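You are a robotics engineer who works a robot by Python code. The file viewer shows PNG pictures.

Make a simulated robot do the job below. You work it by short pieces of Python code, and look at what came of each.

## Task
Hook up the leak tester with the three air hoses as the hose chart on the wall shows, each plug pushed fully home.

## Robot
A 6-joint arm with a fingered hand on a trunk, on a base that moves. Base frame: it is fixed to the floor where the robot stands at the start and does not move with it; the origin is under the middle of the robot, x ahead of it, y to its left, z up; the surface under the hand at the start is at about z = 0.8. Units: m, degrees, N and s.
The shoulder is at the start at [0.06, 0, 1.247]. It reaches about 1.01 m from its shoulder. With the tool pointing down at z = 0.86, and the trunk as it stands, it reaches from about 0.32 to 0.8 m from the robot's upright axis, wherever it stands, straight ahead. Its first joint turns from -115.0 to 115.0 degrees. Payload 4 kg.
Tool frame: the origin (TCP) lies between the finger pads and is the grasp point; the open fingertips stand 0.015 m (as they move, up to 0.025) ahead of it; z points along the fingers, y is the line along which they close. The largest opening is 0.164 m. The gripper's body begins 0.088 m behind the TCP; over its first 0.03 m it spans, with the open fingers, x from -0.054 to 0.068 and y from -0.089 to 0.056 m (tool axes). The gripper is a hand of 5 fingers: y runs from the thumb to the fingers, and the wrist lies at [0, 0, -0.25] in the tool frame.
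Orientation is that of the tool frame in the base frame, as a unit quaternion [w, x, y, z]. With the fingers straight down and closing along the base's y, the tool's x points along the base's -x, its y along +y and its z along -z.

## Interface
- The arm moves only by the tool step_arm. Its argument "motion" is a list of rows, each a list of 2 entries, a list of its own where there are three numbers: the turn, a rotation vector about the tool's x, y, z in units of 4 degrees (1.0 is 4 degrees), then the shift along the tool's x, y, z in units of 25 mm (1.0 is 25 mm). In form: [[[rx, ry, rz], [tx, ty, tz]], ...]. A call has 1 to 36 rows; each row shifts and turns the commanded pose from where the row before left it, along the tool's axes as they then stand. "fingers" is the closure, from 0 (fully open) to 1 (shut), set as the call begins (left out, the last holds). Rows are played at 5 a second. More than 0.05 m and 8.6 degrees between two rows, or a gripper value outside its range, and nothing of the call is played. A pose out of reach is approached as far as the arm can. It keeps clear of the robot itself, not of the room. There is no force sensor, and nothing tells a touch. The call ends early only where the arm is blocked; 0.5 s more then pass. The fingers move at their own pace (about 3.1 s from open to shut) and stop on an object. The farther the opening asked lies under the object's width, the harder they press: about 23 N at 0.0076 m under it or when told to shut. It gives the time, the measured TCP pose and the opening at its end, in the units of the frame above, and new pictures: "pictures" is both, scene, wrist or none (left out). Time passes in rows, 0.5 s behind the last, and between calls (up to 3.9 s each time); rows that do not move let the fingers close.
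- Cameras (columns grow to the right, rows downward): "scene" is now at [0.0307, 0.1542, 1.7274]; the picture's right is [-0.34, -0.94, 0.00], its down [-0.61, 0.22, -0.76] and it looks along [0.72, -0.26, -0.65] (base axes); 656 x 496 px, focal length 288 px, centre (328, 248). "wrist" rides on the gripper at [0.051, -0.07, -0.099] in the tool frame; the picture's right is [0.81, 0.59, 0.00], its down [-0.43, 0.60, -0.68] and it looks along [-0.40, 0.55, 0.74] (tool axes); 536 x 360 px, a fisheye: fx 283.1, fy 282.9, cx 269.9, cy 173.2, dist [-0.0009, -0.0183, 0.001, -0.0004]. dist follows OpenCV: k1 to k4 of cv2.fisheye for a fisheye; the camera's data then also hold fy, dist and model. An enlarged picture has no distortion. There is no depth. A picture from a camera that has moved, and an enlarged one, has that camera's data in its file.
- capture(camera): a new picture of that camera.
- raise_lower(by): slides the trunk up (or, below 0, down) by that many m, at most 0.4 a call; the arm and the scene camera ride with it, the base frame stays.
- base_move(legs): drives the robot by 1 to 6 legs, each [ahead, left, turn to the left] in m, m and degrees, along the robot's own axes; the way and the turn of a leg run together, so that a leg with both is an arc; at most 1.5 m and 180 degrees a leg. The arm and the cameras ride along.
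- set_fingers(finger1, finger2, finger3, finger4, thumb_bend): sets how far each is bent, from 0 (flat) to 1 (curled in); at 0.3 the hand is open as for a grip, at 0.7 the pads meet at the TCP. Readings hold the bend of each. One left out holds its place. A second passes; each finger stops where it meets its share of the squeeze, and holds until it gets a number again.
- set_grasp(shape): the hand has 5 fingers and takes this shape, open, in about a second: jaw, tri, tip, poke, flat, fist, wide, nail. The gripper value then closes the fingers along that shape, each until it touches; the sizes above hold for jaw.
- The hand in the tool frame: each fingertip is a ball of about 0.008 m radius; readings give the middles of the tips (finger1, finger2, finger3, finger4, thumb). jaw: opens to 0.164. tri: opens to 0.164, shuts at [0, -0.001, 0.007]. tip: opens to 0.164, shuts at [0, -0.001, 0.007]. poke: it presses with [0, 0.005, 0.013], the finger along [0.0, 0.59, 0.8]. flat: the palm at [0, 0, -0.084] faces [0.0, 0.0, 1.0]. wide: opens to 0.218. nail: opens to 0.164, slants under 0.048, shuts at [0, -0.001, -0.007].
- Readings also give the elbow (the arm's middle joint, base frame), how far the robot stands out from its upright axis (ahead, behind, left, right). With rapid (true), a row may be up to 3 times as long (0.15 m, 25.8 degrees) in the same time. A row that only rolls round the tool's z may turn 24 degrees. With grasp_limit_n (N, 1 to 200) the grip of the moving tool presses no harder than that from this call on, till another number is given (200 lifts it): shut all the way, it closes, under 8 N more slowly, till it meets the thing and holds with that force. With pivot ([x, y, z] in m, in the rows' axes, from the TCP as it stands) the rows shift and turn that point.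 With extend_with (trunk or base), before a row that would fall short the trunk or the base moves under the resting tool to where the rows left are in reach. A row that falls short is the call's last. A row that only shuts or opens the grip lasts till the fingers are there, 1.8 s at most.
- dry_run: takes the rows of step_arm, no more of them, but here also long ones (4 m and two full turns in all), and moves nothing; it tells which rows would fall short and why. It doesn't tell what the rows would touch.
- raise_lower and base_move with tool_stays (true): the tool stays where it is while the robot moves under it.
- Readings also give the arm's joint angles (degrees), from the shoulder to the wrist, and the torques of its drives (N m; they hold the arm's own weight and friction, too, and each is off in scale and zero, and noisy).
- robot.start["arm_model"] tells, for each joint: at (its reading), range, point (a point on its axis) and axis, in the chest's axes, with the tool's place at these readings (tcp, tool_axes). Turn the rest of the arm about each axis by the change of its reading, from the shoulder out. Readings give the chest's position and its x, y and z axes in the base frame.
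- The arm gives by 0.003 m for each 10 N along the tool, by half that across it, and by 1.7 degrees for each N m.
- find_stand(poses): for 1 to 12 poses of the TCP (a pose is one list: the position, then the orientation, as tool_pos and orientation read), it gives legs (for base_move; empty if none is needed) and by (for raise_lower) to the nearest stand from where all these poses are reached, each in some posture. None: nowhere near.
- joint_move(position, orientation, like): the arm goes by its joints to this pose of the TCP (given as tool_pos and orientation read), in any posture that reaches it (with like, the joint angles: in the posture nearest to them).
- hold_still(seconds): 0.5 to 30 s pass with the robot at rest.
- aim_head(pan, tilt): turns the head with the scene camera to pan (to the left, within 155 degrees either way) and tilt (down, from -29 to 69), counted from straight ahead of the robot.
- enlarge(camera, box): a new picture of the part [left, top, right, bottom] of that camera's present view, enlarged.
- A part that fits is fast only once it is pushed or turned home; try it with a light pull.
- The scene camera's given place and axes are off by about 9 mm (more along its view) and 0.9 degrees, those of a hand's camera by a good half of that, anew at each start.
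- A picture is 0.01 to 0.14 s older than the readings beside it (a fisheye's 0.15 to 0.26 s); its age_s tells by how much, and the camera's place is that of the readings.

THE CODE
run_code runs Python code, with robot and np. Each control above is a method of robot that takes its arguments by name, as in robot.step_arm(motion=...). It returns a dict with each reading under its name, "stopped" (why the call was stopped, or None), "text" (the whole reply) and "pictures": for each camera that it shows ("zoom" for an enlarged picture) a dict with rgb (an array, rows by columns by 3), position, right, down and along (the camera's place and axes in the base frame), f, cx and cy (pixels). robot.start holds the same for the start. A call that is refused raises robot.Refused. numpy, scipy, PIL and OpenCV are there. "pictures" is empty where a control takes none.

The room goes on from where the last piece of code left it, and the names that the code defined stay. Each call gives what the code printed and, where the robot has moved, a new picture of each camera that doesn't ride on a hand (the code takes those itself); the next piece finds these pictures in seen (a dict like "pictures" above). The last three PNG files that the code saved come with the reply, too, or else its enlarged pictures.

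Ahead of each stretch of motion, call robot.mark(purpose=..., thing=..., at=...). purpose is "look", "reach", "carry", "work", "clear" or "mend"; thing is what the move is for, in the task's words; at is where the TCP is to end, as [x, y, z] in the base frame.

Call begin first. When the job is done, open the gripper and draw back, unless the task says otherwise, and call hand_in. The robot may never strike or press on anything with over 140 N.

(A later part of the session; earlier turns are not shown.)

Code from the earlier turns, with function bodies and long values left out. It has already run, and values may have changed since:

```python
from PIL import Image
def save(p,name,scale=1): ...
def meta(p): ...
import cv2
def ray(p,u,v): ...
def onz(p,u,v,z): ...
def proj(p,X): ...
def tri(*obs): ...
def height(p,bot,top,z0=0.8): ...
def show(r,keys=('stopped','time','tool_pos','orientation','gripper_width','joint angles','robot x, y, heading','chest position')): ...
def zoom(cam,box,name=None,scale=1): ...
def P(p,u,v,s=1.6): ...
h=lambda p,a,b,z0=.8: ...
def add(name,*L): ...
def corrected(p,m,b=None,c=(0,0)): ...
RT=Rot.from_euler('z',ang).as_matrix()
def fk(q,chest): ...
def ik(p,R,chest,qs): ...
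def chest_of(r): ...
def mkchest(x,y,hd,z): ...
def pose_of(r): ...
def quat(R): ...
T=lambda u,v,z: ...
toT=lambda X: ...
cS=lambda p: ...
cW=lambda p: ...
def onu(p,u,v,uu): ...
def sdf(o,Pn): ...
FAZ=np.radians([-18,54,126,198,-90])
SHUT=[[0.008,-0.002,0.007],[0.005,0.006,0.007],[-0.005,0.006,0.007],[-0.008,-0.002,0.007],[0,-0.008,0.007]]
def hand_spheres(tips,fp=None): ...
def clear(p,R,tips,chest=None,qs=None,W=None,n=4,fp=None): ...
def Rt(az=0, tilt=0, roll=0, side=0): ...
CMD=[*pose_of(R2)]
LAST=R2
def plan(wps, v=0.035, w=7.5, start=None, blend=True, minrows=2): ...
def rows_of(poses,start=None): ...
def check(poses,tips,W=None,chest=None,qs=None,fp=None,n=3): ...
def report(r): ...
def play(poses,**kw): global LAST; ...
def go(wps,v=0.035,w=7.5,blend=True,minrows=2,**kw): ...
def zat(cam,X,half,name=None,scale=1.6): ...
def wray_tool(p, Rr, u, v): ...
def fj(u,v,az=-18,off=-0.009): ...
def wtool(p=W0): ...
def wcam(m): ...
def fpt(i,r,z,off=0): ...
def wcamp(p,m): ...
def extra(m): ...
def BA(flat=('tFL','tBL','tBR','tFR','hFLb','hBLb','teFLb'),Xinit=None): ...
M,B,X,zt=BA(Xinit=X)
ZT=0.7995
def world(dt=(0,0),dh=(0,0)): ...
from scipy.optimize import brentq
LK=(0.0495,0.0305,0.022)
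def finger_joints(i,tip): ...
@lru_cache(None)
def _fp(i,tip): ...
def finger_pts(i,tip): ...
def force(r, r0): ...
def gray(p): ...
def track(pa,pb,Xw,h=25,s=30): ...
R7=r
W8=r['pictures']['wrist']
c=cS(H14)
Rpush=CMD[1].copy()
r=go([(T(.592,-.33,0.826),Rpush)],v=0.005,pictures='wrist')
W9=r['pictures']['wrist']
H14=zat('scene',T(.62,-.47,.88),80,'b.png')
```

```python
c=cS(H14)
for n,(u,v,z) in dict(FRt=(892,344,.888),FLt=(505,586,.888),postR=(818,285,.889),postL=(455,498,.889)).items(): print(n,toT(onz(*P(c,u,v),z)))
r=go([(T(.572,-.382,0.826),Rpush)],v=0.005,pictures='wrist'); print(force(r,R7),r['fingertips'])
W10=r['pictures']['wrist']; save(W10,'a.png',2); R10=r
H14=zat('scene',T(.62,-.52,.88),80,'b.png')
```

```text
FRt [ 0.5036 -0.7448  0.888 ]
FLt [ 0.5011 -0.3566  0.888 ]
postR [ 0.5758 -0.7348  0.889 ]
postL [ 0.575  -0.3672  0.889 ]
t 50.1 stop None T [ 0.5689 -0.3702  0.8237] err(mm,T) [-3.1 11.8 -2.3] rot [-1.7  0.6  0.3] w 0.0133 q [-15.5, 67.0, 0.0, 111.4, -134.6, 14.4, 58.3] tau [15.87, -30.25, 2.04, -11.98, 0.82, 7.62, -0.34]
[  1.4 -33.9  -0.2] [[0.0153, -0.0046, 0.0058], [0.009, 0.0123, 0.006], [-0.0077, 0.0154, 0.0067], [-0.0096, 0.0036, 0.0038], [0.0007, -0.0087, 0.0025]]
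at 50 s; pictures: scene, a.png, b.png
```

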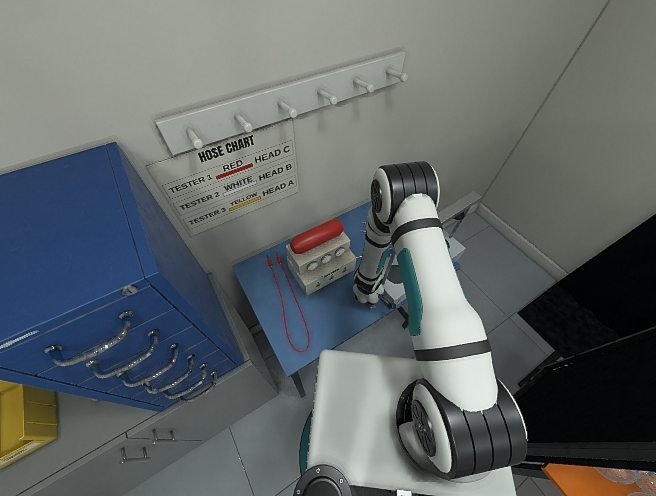

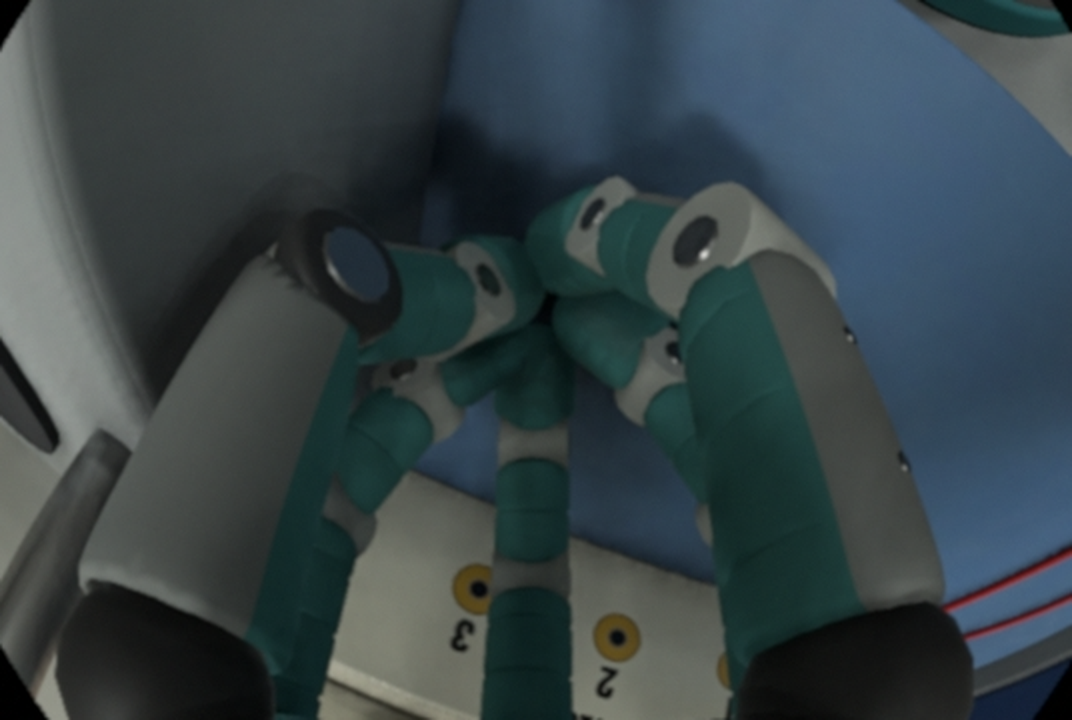

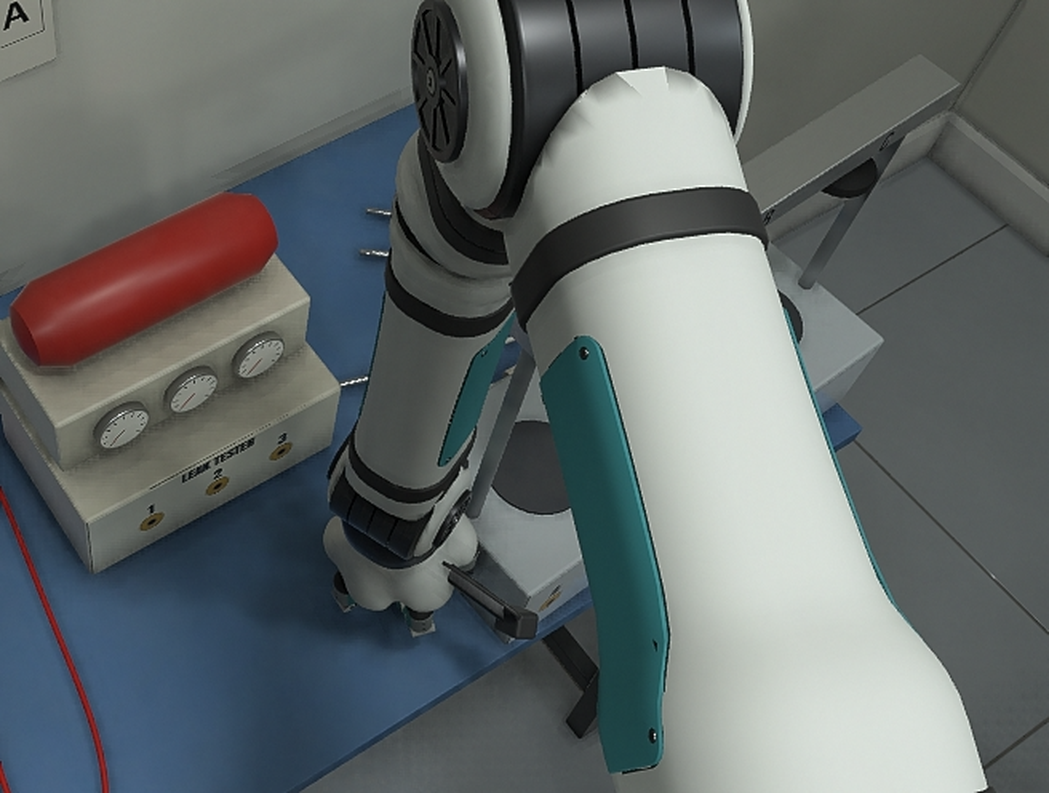

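```python
robot.mark(purpose='reach',thing='red hose plug',at=T(.70,-.10,1.0).tolist())
WORLD=world(dh=(-.012,-.2))
ps=plan([(T(.572,-.35,.83),Rpush),(T(.59,-.27,.90),Rt(roll=25,side=-10,tilt=15)),(T(.66,-.12,1.0),Rt(roll=0,tilt=30,side=-5))],v=0.035); check(ps[2:],SHUT,n=4)
r=play(ps)
r=robot.set_grasp(shape='tip'); LAST=r; print(r['fingertips'],r['bend'],r['gripper_width'])
H17=zat('scene',CMD[0]-CMD[1][:,2]*.05,55,'a.png')
W11=robot.capture(camera='wrist')['pictures']['wrist']; save(W11,'b.png',2)
H18=zat('scene',T(.64,-.58,.88),60,'c.png')
```

```text
10 rows, ikerr 0.0 qend [ -47.   41.    0.  130. -155.   22.   73.] qmin [ -47.   41.    0.  117. -158.   15.   71.] qmax [ -20.   62.    0.  130. -146.   22.   81.] [('f1/table', (36, 0)), ('f2/table', (36, 0)), ('f5/table', (38, 0)), ('f3/table', (39, 0))]
t 52.9 stop None T [ 0.6619 -0.1238  1.0045] err(mm,T) [ 1.9 -3.8  4.5] rot [ 1.3 -0.1  0.3] w 0.0161 q [-46.4, 39.9, 0.0, 130.3, -159.0, 21.1, 75.7] tau [0.98, -19.04, 1.98, -4.12, 0.0, 0.84, -0.22]
[[0.1036, -0.0335, -0.0038], [0.0507, 0.0701, 0.008], [-0.0508, 0.0698, 0.008], [-0.1055, -0.0342, -0.0036], [0.0005, -0.0896, 0.0073]] [0.14, 0.31, 0.31, 0.11, 0.32] 0.1562
at 54 s; pictures: scene, a.png, b.png, c.png
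```

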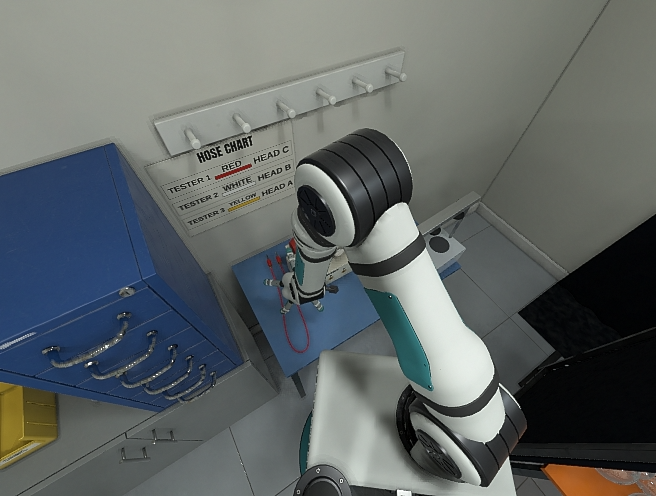

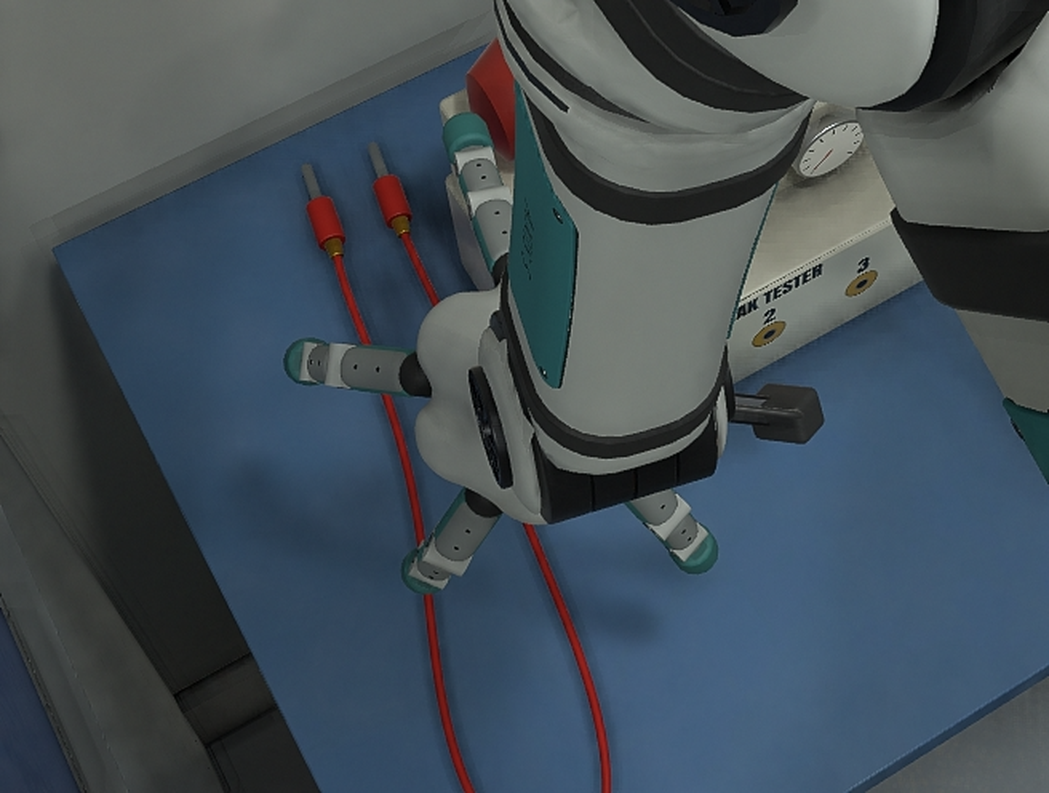

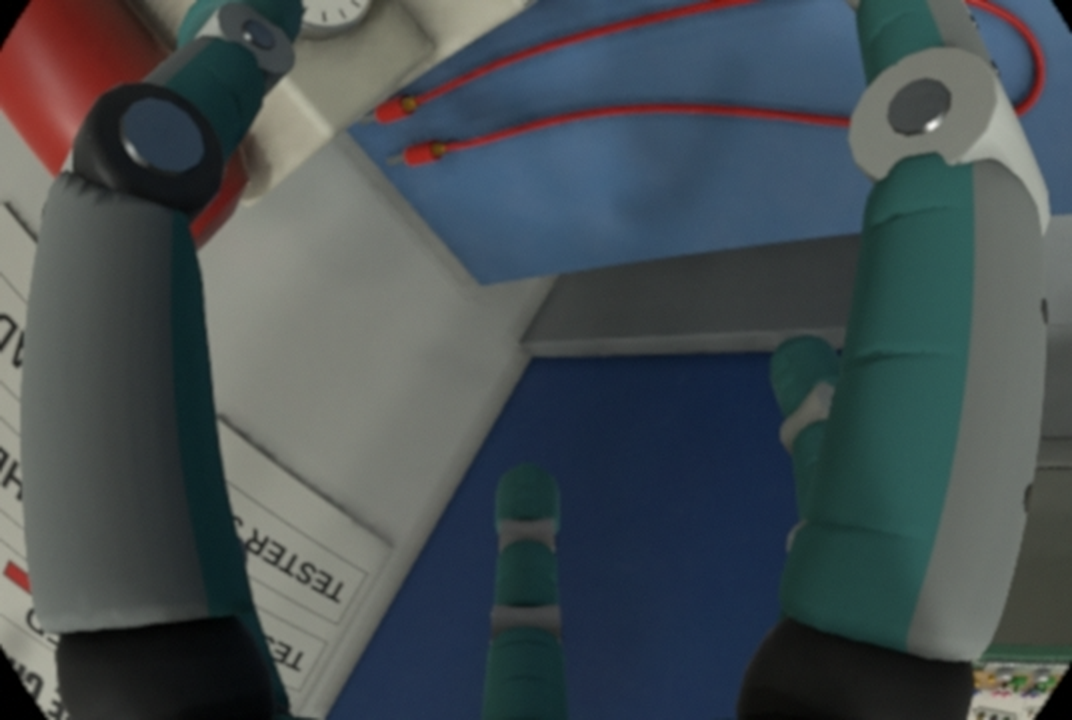

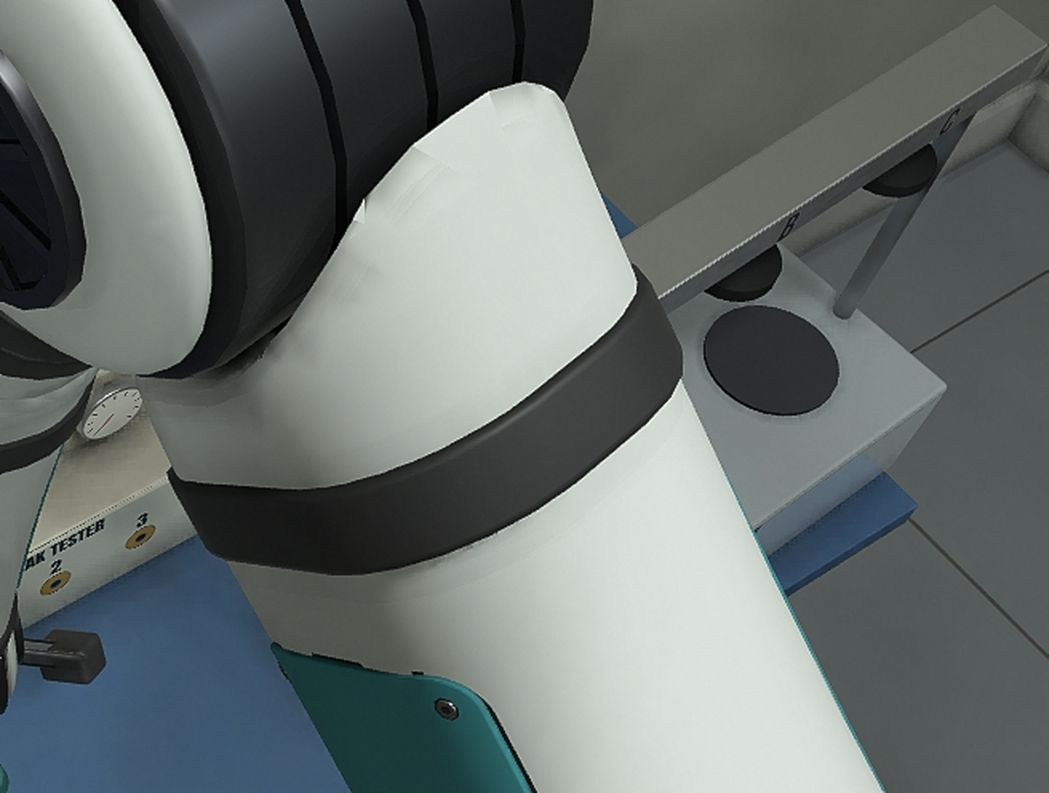

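```python
r=robot.set_fingers(finger1=1.0,finger4=1.0,finger2=0.55,finger3=0.55,thumb_bend=0.55); LAST=r; print(r['time'],r['fingertips'],r['bend'],r['gripper_width'],r['shape']); report(r)
```

```text
55.2 [[0.0676, -0.0207, 0.014], [0.0291, 0.0409, 0.0119], [-0.0299, 0.0411, 0.0124], [-0.0704, -0.0211, 0.013], [0.0001, -0.0491, 0.011]] [0.38, 0.48, 0.48, 0.37, 0.55] 0.0571 fingers
t 55.2 stop None T [ 0.6618 -0.1237  1.0045] err(mm,T) [ 1.8 -3.7  4.5] rot [ 1.3 -0.1  0.3] w 0.0571 q [-46.3, 39.9, 0.0, 130.4, -159.2, 21.1, 75.8] tau [1.23, -18.91, 1.98, -4.31, 0.1, 0.82, -0.29]
at 55 s; pictures: scene
```

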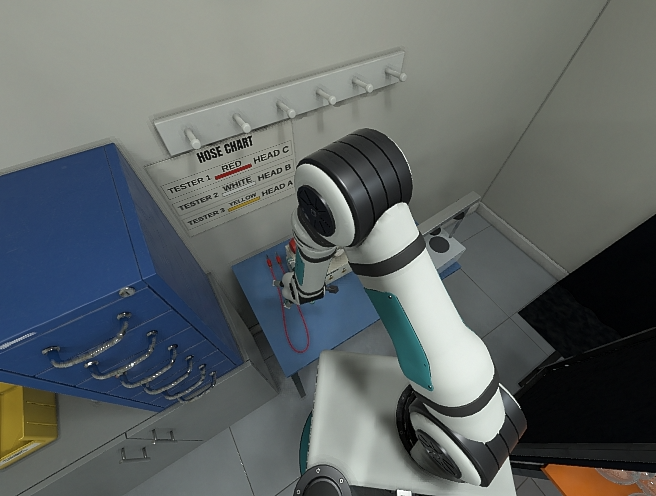

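```python
r=robot.hold_still(seconds=0.5); LAST=r; print(r['time'],r['fingertips'],r['bend'],r['gripper_width'],r['shape']); report(r)
H17=zat('scene',CMD[0]-CMD[1][:,2]*.05,40,'a.png')
W11=robot.capture(camera='wrist')['pictures']['wrist']; save(W11,'b.png',2)
```

```text
55.7 [[0.0437, -0.0145, 0.0183], [0.0248, 0.0343, 0.0088], [-0.0254, 0.035, 0.0093], [-0.0468, -0.0148, 0.0163], [0.0, -0.0392, 0.007]] [0.48, 0.53, 0.53, 0.47, 0.55] 0.0372 fingers
t 55.7 stop None T [ 0.6619 -0.1237  1.0045] err(mm,T) [ 1.9 -3.7  4.5] rot [ 1.3 -0.1  0.3] w 0.0372 q [-46.3, 39.9, 0.0, 130.4, -159.2, 21.1, 75.8] tau [1.34, -18.76, 1.94, -4.33, 0.1, 0.82, -0.26]
at 56 s; pictures: scene, a.png, b.png
```

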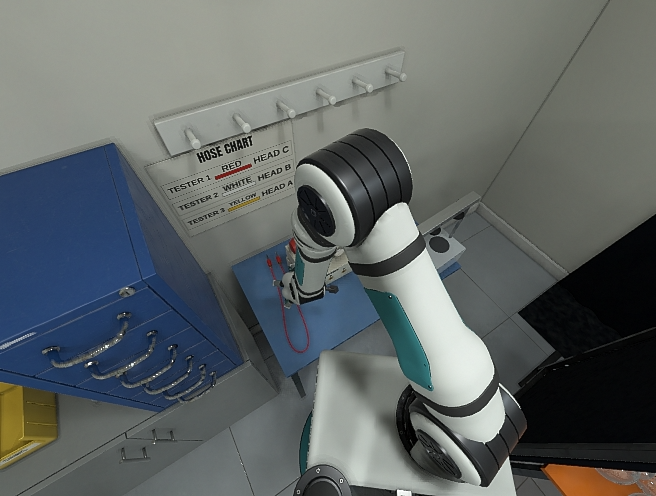

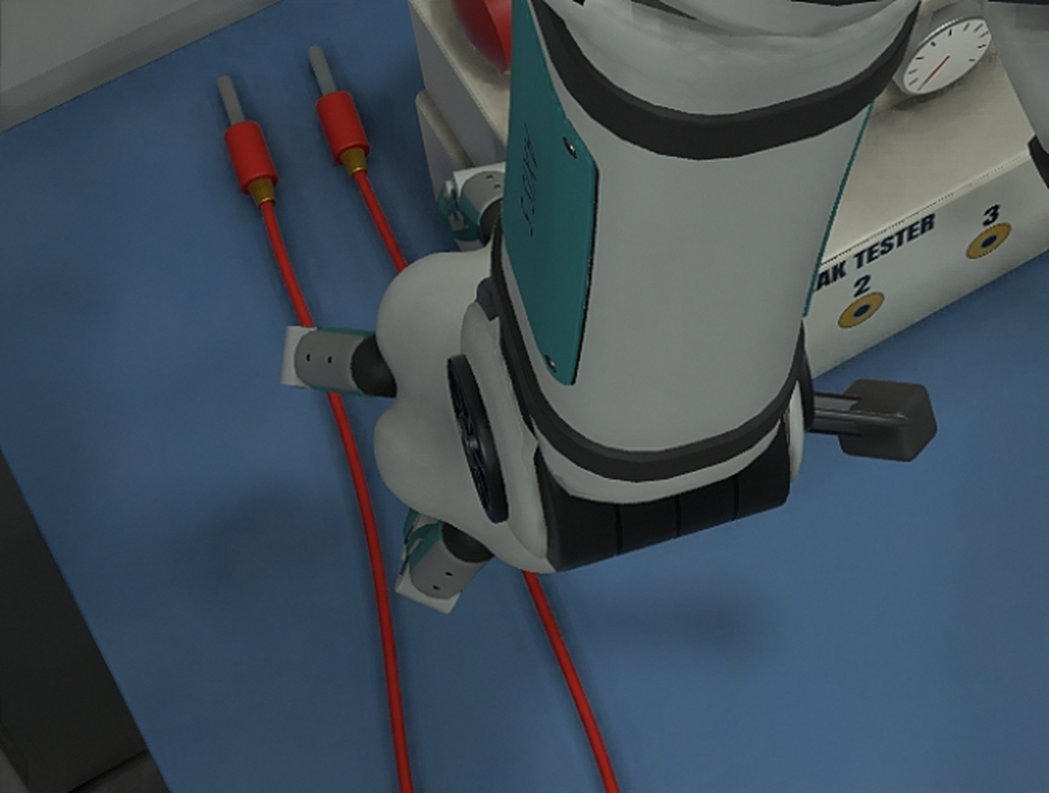

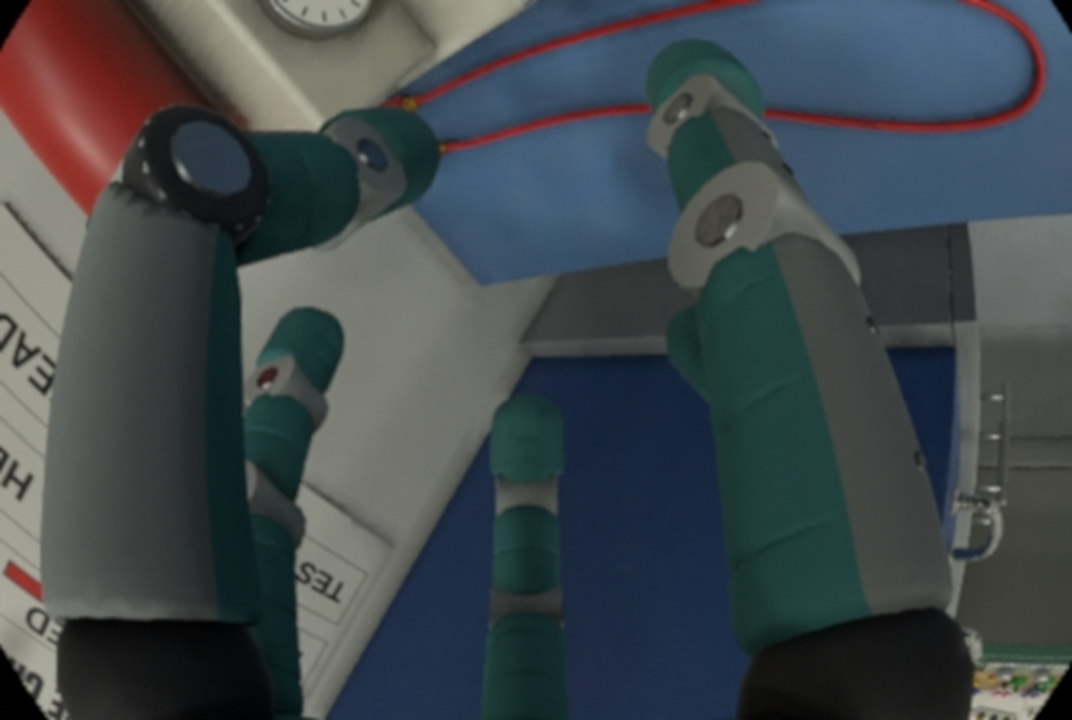

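```python
for k in range(3):
    r=robot.hold_still(seconds=1.0); LAST=r; print(r['time'],r['fingertips'],r['bend'])
H17=zat('scene',CMD[0]-CMD[1][:,2]*.05,40,'a.png')
W11=robot.capture(camera='wrist')['pictures']['wrist']; save(W11,'b.png',2)
```

```text
56.7 [[0.0035, -0.0016, 0.0074], [0.0234, 0.032, 0.0065], [-0.023, 0.0313, 0.0067], [-0.008, -0.0015, 0.0048], [-0.0005, -0.038, 0.0062]] [0.7, 0.55, 0.55, 0.7, 0.55]
57.7 [[0.0067, 0.0022, 0.0078], [0.0234, 0.032, 0.0065], [-0.023, 0.0313, 0.0067], [-0.0024, 0.0011, 0.0011], [-0.0001, -0.039, 0.0075]] [0.69, 0.55, 0.55, 0.74, 0.55]
58.7 [[0.0067, 0.0022, 0.0078], [0.0234, 0.032, 0.0065], [-0.023, 0.0313, 0.0067], [-0.0022, -0.0001, 0.0005], [-0.0001, -0.039, 0.0075]] [0.69, 0.55, 0.55, 0.74, 0.55]
at 59 s; pictures: scene, a.png, b.png
```

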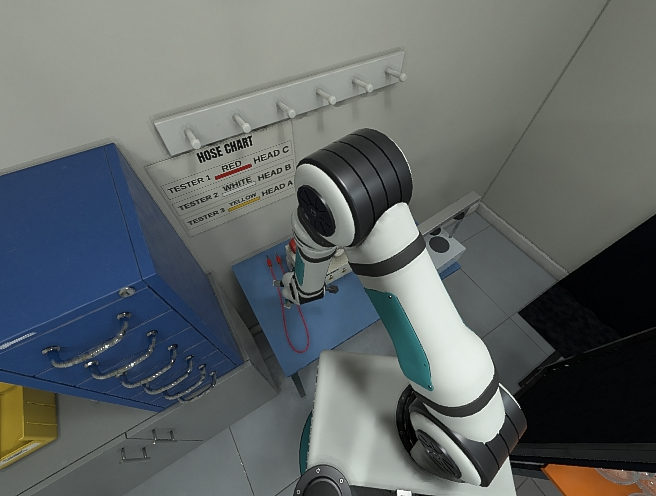

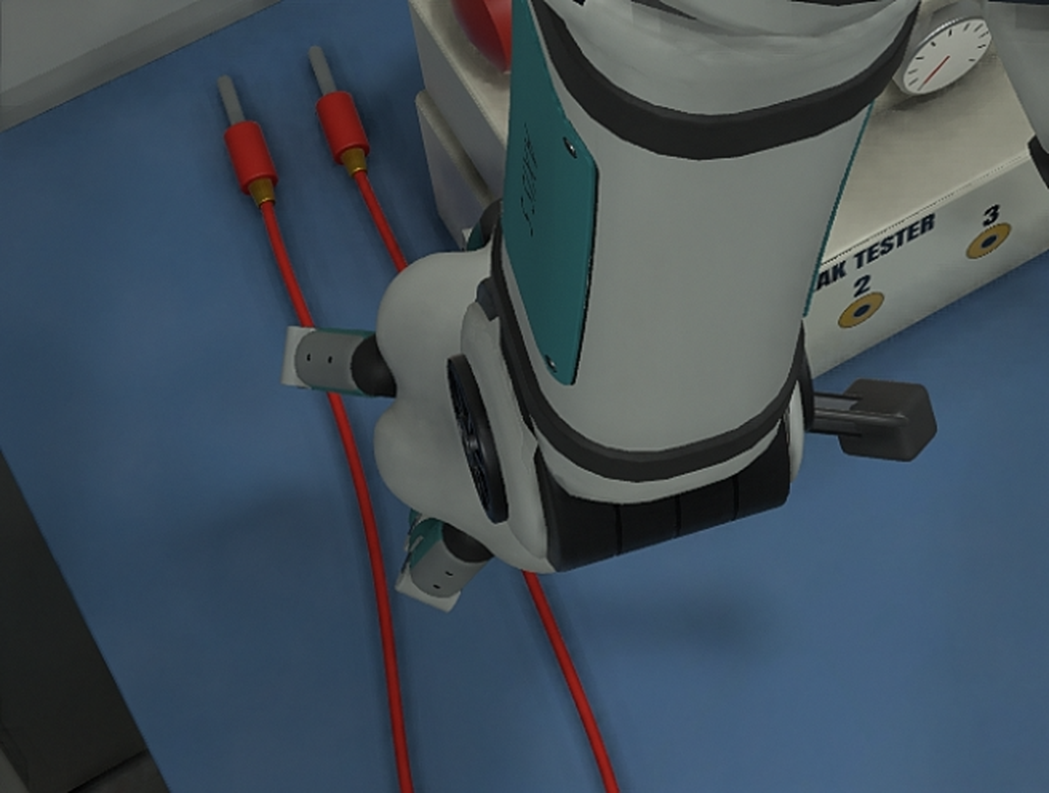

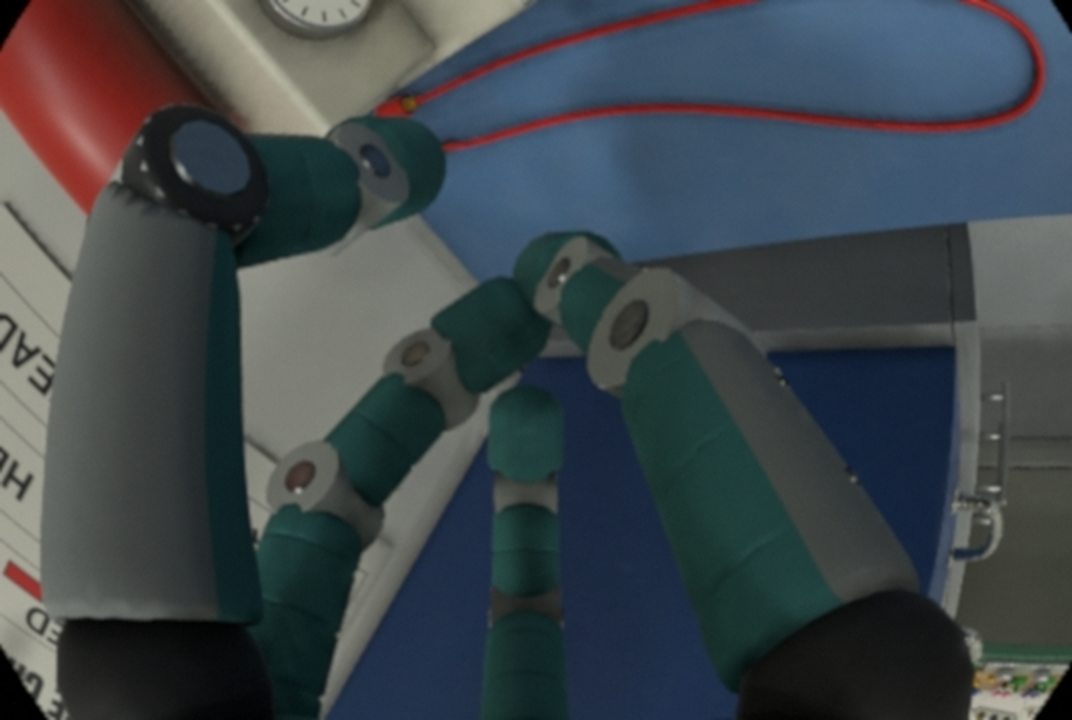

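```python
r=robot.set_fingers(finger1=0.6,finger4=1.0); print(r['time'],r['fingertips'],r['bend'])
r=robot.hold_still(seconds=1.0); print(r['time'],r['fingertips'],r['bend'])
W11=robot.capture(camera='wrist')['pictures']['wrist']; save(W11,'a.png',2)
r=robot.set_fingers(finger1=1.0); print(r['time'],r['fingertips'],r['bend'])
r=robot.hold_still(seconds=1.5); print(r['time'],r['fingertips'],r['bend']); LAST=r
W12=robot.capture(camera='wrist')['pictures']['wrist']; save(W12,'b.png',2)
```

```text
59.9 [[0.0259, -0.0079, 0.0117], [0.0234, 0.032, 0.0065], [-0.023, 0.0313, 0.0067], [0.0188, 0.0061, -0.0227], [-0.0001, -0.039, 0.0075]] [0.6, 0.55, 0.55, 0.88, 0.55]
60.9 [[0.0281, -0.009, 0.0063], [0.0234, 0.032, 0.0065], [-0.023, 0.0313, 0.0067], [0.0205, 0.0069, -0.0345], [-0.0001, -0.039, 0.0075]] [0.6, 0.55, 0.55, 0.94, 0.55]
62.2 [[-0.0081, 0.0023, -0.0152], [0.0234, 0.032, 0.0065], [-0.023, 0.0313, 0.0067], [0.0204, 0.0078, -0.047], [-0.0001, -0.039, 0.0075]] [0.82, 0.55, 0.55, 1.0, 0.55]
63.7 [[-0.0141, 0.0045, -0.0259], [0.0234, 0.032, 0.0065], [-0.023, 0.0313, 0.0067], [0.0208, 0.0066, -0.0512], [-0.0001, -0.039, 0.0075]] [0.89, 0.55, 0.55, 1.0, 0.55]
at 64 s; pictures: scene, a.png, b.png
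```

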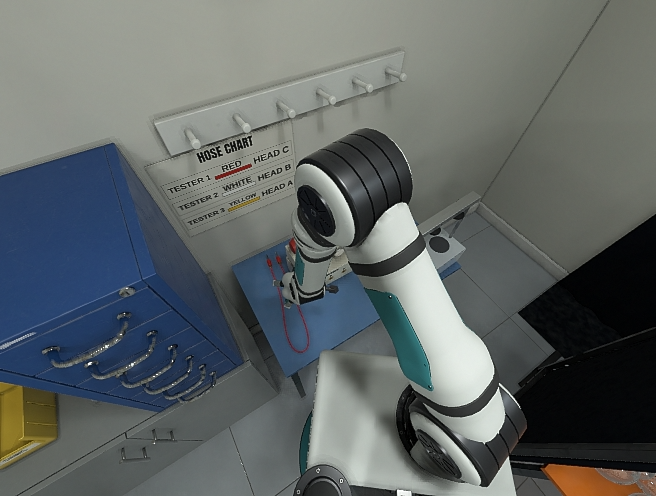

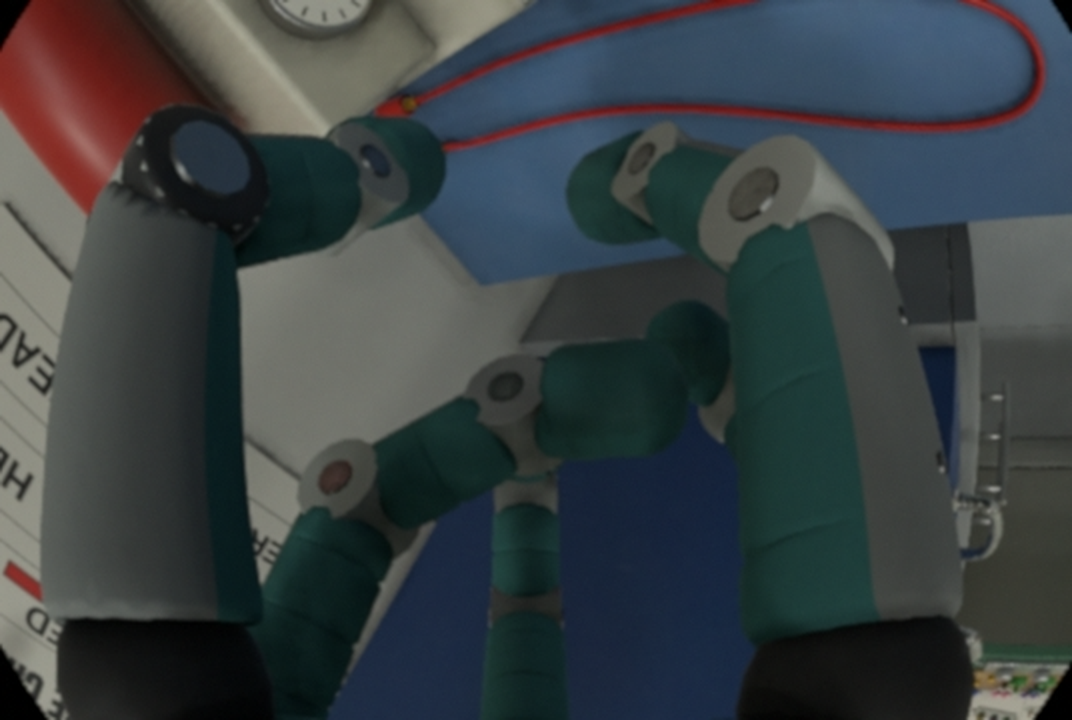

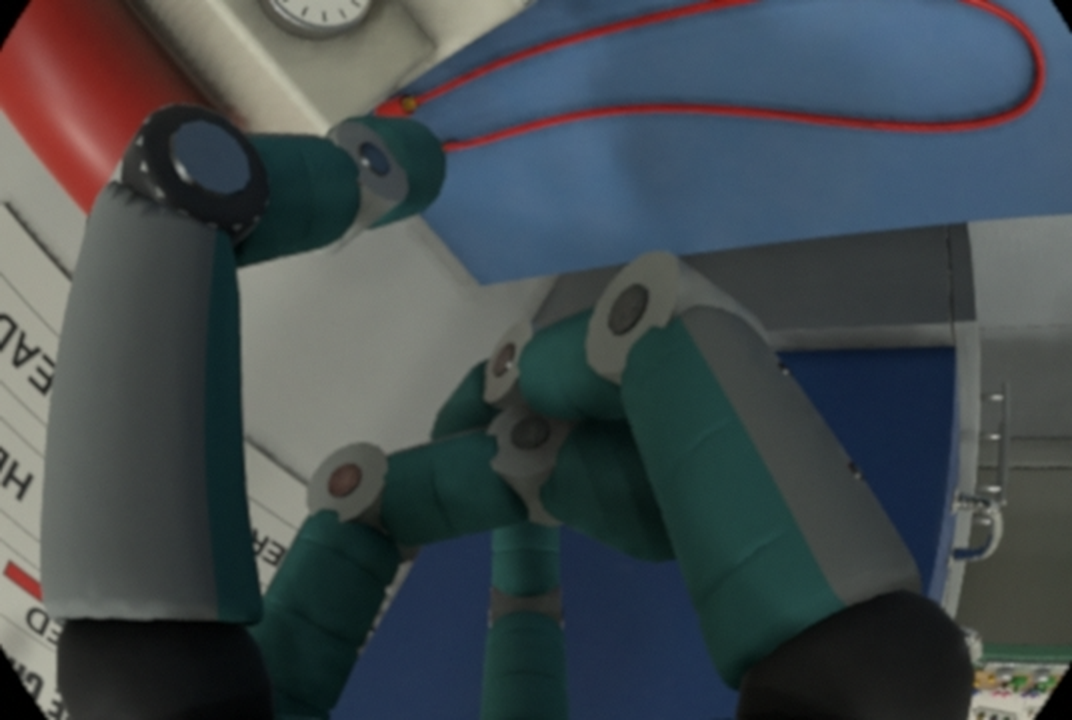

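```python
CMD[:]=pose_of(LAST)
BEND=[0,.3,.55,.6,.7,.82,.89,1.0]; BR=[.119,.09,.039,.0295,.008,-.0085,-.015,-.022]; BZ=[-.012,.007,.0065,.0065,.0065,-.015,-.026,-.051]
def tips_of(b): return [[np.interp(x,BEND,BR)*np.cos(a),np.interp(x,BEND,BR)*np.sin(a),np.interp(x,BEND,BZ)] for x,a in zip(b,FAZ)]
def finger_joints(i,tip):
    tip=np.array(tip); e=np.array([np.cos(FAZ[i]),np.sin(FAZ[i]),0]); k=0.046*e+[0,0,-0.085]
    d=tip-k; h=d.copy(); h[2]=0
    if np.linalg.norm(h)>0.01: e=h/np.linalg.norm(h)*np.sign(h@e)
    L=np.linalg.norm(d)
    def ch(b): return np.array([[0,LK[0]],[-LK[1]*np.sin(b),LK[1]*np.cos(b)],[-LK[2]*np.sin(1.5*b),LK[2]*np.cos(1.5*b)]])
    b=0 if L>=sum(LK) else brentq(lambda b:np.linalg.norm(ch(b).sum(0))-L,0,2.2)
    s=ch(b).sum(0); a=np.arctan2(d@e,d[2])-np.arctan2(s[0],s[1]); J=[k]
    for l,th in zip(LK,[a,a-b,a-1.5*b]): J.append(J[-1]+l*(np.sin(th)*e+[0,0,np.cos(th)]))
    return J
PRE=tips_of([.61,1,.62,.62,.89]); GRIP=tips_of([.66,1,.642,.642,.89])
GC=np.array([0,0,.0068])
def gp(c,az,tilt=18,side=-5):
    R=Rt(az=az,tilt=tilt,side=side,roll=108); return (T(*c)-R@GC,R)
c=cS(H17)
r1=[toT(onz(*P(c,*uv),0.808)) for uv in [(225,78),(243,133),(258,180),(268,205)]]; r2=[toT(onz(*P(c,*uv),0.808)) for uv in [(315,48),(335,103),(350,149),(360,174)]]
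print(r1,r2)
c1=(r1[1]+r1[2])/2; az1=np.degrees(np.arctan2(*(r1[0]-r1[3])[[1,0]])); print(c1,az1)
G=gp([c1[0]-.001,c1[1],ZT+.0105],az1)
print(clear(*G,PRE,chest_of(LAST),[-45,70,0,40,0,30,30],n=6))
Hv=gp([c1[0]-.012,c1[1]+.003,ZT+.07],az1)
ps=plan([(T(.76,-.085,.97),Rt(az=-5,tilt=22,side=-10,roll=60)),Hv],v=0.02,w=7); check(ps,PRE,n=5)
print(robot.dry_run(motion=rows_of(ps))['text'])
```

```text
[array([ 0.9474, -0.1211,  0.808 ]), array([ 0.9183, -0.1158,  0.808 ]), array([ 0.8942, -0.1113,  0.808 ]), array([ 0.8812, -0.1096,  0.808 ])] [array([ 0.9413, -0.1605,  0.808 ]), array([ 0.9117, -0.1554,  0.808 ]), array([ 0.8879, -0.1506,  0.808 ]), array([ 0.8748, -0.1487,  0.808 ])]
[ 0.9063 -0.1136  0.808 ] -9.850104536852356
(array([-45.0473,  91.0792,   0.    ,  45.5359, -20.508 ,  28.9495,
        51.181 ]), np.float64(2.3265449784829714e-06), [('f4/table', 0), ('f1/table', 0), ('f3/table', 9), ('f4/tlow', 16), ('palm/tup', 26), ('f4/tup', 27)])
20 rows, ikerr 0.0 qend [-45.  79.   0.  60. -22.  27.  54.] qmin [ -52.   40.    0.   60. -158.   16.   51.] qmax [-45.  79.   0. 130. -22.  27.  77.] [('f4/tup', (21, 16)), ('f4/tlow', (21, 19)), ('palm/tup', (27, 19)), ('f4/tank', (28, 15)), ('palm/tank', (32, 18))]
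every row is in reach
fingertips at the last pose, as now bent (base frame): [[0.893, 0.002, 0.901], [0.939, 0.026, 0.879], [0.923, -0.018, 0.878], [0.898, 0.037, 0.926], [0.868, 0.026, 0.856]]
at 64 s; pictures: scene
```

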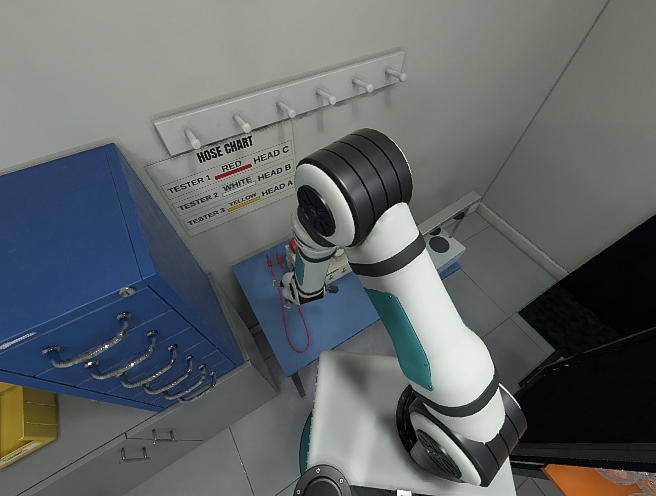

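```python
robot.mark(purpose='reach',thing='red hose plug',at=G[0].tolist())
r=robot.set_fingers(finger1=.55,finger4=.55)
r=go([(T(.76,-.085,.97),Rt(az=-5,tilt=22,side=-10,roll=60))],v=0.02,w=7); print(r['bend'])
r=robot.set_fingers(finger2=1.0)
r=go([Hv],v=0.02,w=7); print(r['bend'])
r=robot.set_fingers(thumb_bend=.9,finger1=.61,finger3=.62,finger4=.62); print(r['bend'])
r=robot.hold_still(seconds=1.5); LAST=r; print(r['bend'],r['fingertips']); report(r)
W13=robot.capture(camera='wrist')['pictures']['wrist']; save(W13,'a.png',2)
H19=zat('scene',T(.88,-.12,.86),40,'b.png')
```

```text
t 67.7 stop None T [ 0.762  -0.0836  0.9681] err(mm,T) [ 2.   1.4 -1.9] rot [-0.1  0.1 -0. ] w 0.0306 q [-52.3, 52.7, 0.0, 102.3, -67.5, 17.5, 51.6] tau [1.07, -23.27, 1.99, -6.68, 0.05, 0.42, -0.3]
[0.55, 0.55, 0.55, 0.55, 0.55]
t 71.6 stop None T [ 0.894  -0.108   0.8746] err(mm,T) [ 1.7  1.7 -1.3] rot [-0.1  0.1 -0.1] w 0.0305 q [-45.7, 79.4, 0.0, 59.5, -22.6, 27.0, 54.1] tau [1.23, -29.85, 2.0, -8.48, -0.09, -0.16, -0.26]
[0.55, 1.0, 0.55, 0.55, 0.55]
[0.61, 1.0, 0.62, 0.62, 0.75]
[0.61, 0.99, 0.62, 0.62, 0.87] [[0.0254, -0.0081, 0.007], [-0.0127, -0.0151, -0.0458], [-0.0157, 0.0198, 0.0072], [-0.0231, -0.0069, 0.0067], [0.0001, 0.0154, -0.017]]
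t 74.4 stop None T [ 0.8941 -0.108   0.8747] err(mm,T) [ 1.8  1.7 -1.2] rot [-0.   0.1  0.1] w 0.0274 q [-45.7, 79.4, 0.0, 59.6, -22.7, 26.9, 54.0] tau [1.22, -29.18, 2.0, -8.9, -0.01, -0.11, -0.24]
at 74 s; pictures: scene, a.png, b.png
```

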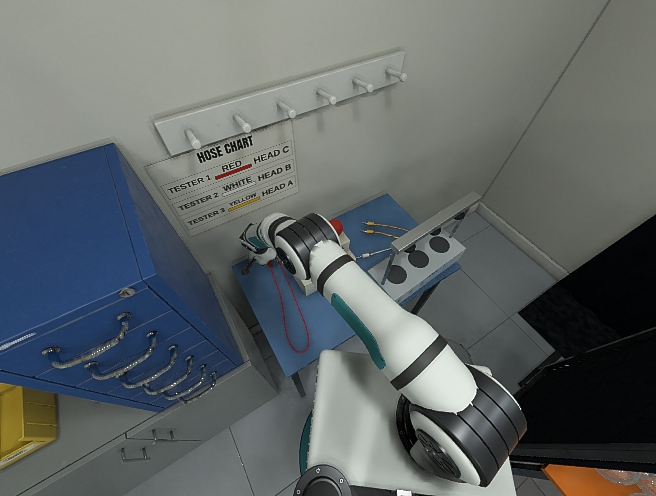

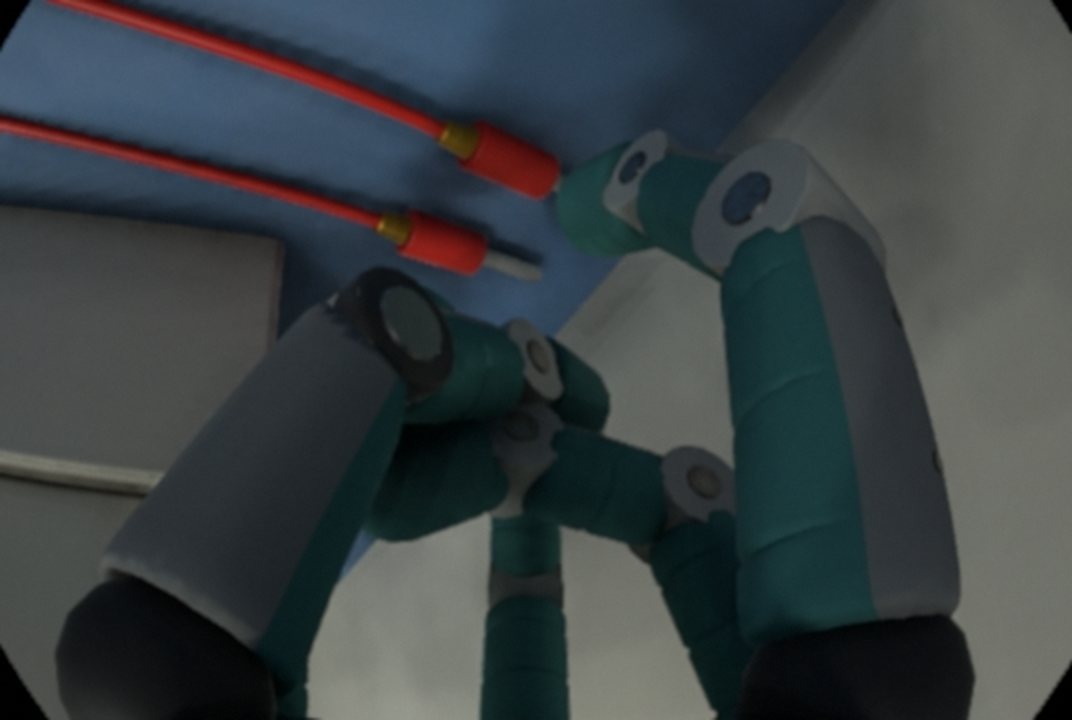

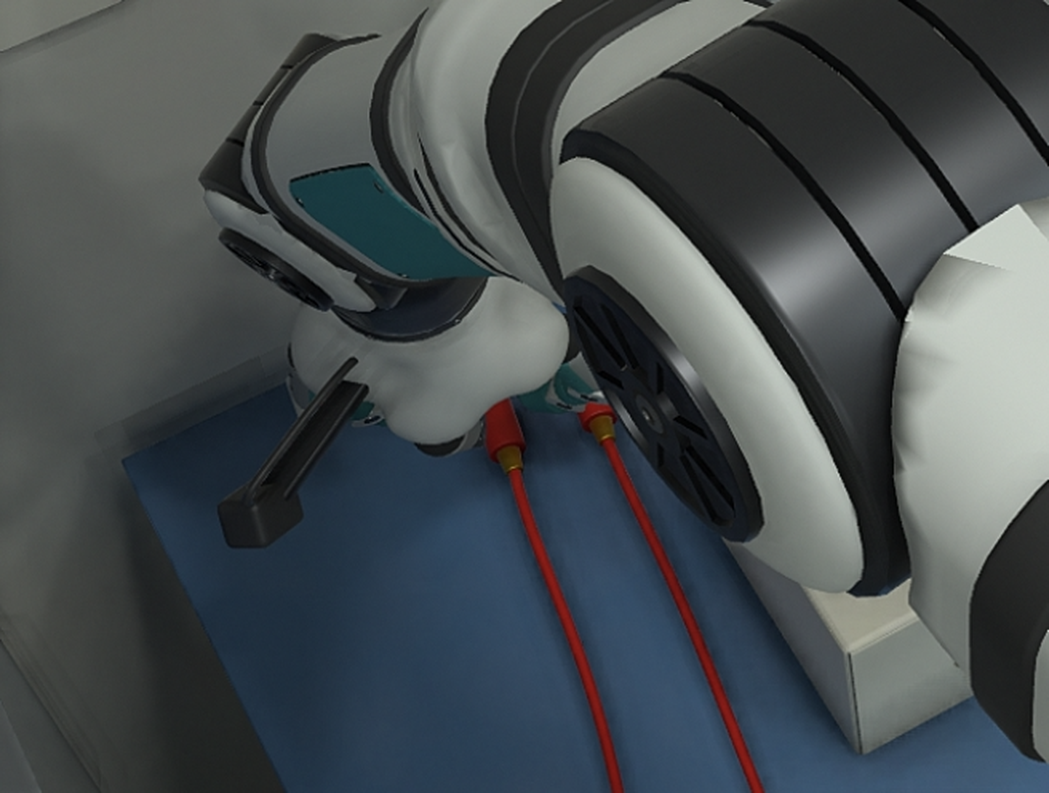

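```python
CMD[0]=CMD[0]+T(.0016,.0014,-.0014)
D2=zoom('wrist',[175,45,295,165]); save(D2,'a.png',1.8)
PLUG=dict(pin=.030,pr=.0032,bl=.028,br=.0082,fl=.010,f0=.0052,f1=.0033)
def circ(c,d,r,n=48):
    a=np.cross(d,[0.1,0.2,1]);a/=np.linalg.norm(a);b=np.cross(d,a);t=np.linspace(0,2*np.pi,n,endpoint=False)
    return c+r*(np.outer(np.cos(t),a)+np.outer(np.sin(t),b))
def projN(p,Xs): return np.array([proj(p,x) for x in Xs])
def plug_polys(p,c,d,G=None):
    G=G or PLUG; h=G['bl']/2
    tipc=c+d*(h+G['pin']-G['pr']); 
    pin=np.r_[circ(c+d*h,d,G['pr'],24),np.concatenate([circ(tipc+d*G['pr']*np.sin(a),d,G['pr']*np.cos(a),24) for a in np.linspace(0,1.5,5)])]
    bar=np.r_[circ(c+d*h,d,G['br']),circ(c-d*h,d,G['br'])]
    fer=np.r_[circ(c-d*h,d,G['f0'],24),circ(c-d*(h+G['fl']),d,G['f1'],24)]
    return [cv2.convexHull(projN(p,x).astype(np.float32))[:,0] for x in (pin,bar,fer)]
def overlay(p,cam,items,name,scale=1.8,pts=(),rings=()):
    im=cv2.resize(np.asarray(p['rgb']).astype(np.uint8),None,fx=scale,fy=scale,interpolation=cv2.INTER_CUBIC)
    f=lambda a: np.round(((np.array(a)+.5)*scale-.5)*16).astype(np.int32)
    for c,d in items:
        for poly in plug_polys(cam,c,d): cv2.polylines(im,[f(poly)],True,(0,255,0),1,cv2.LINE_AA,4)
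    for c,d,r in rings: cv2.polylines(im,[f(projN(cam,circ(c,d,r)))],True,(0,255,255),1,cv2.LINE_AA,4)
    for x in pts: cv2.circle(im,tuple(int(v) for v in f(proj(cam,x))),48,(255,0,255),1,cv2.LINE_AA,4)
    Image.fromarray(im).save(name)
dirT=lambda az,el=0: RT@np.array([np.cos(np.radians(az))*np.cos(np.radians(el)),np.sin(np.radians(az))*np.cos(np.radians(el)),np.sin(np.radians(el))])
overlay(D2,cW(D2),[(T(.904,-.1132,.808),dirT(-9.85)),(T(.8975,-.1527,.808),dirT(-10.1))],'b.png')
```

```text
at 74 s; pictures: a.png, b.png
```

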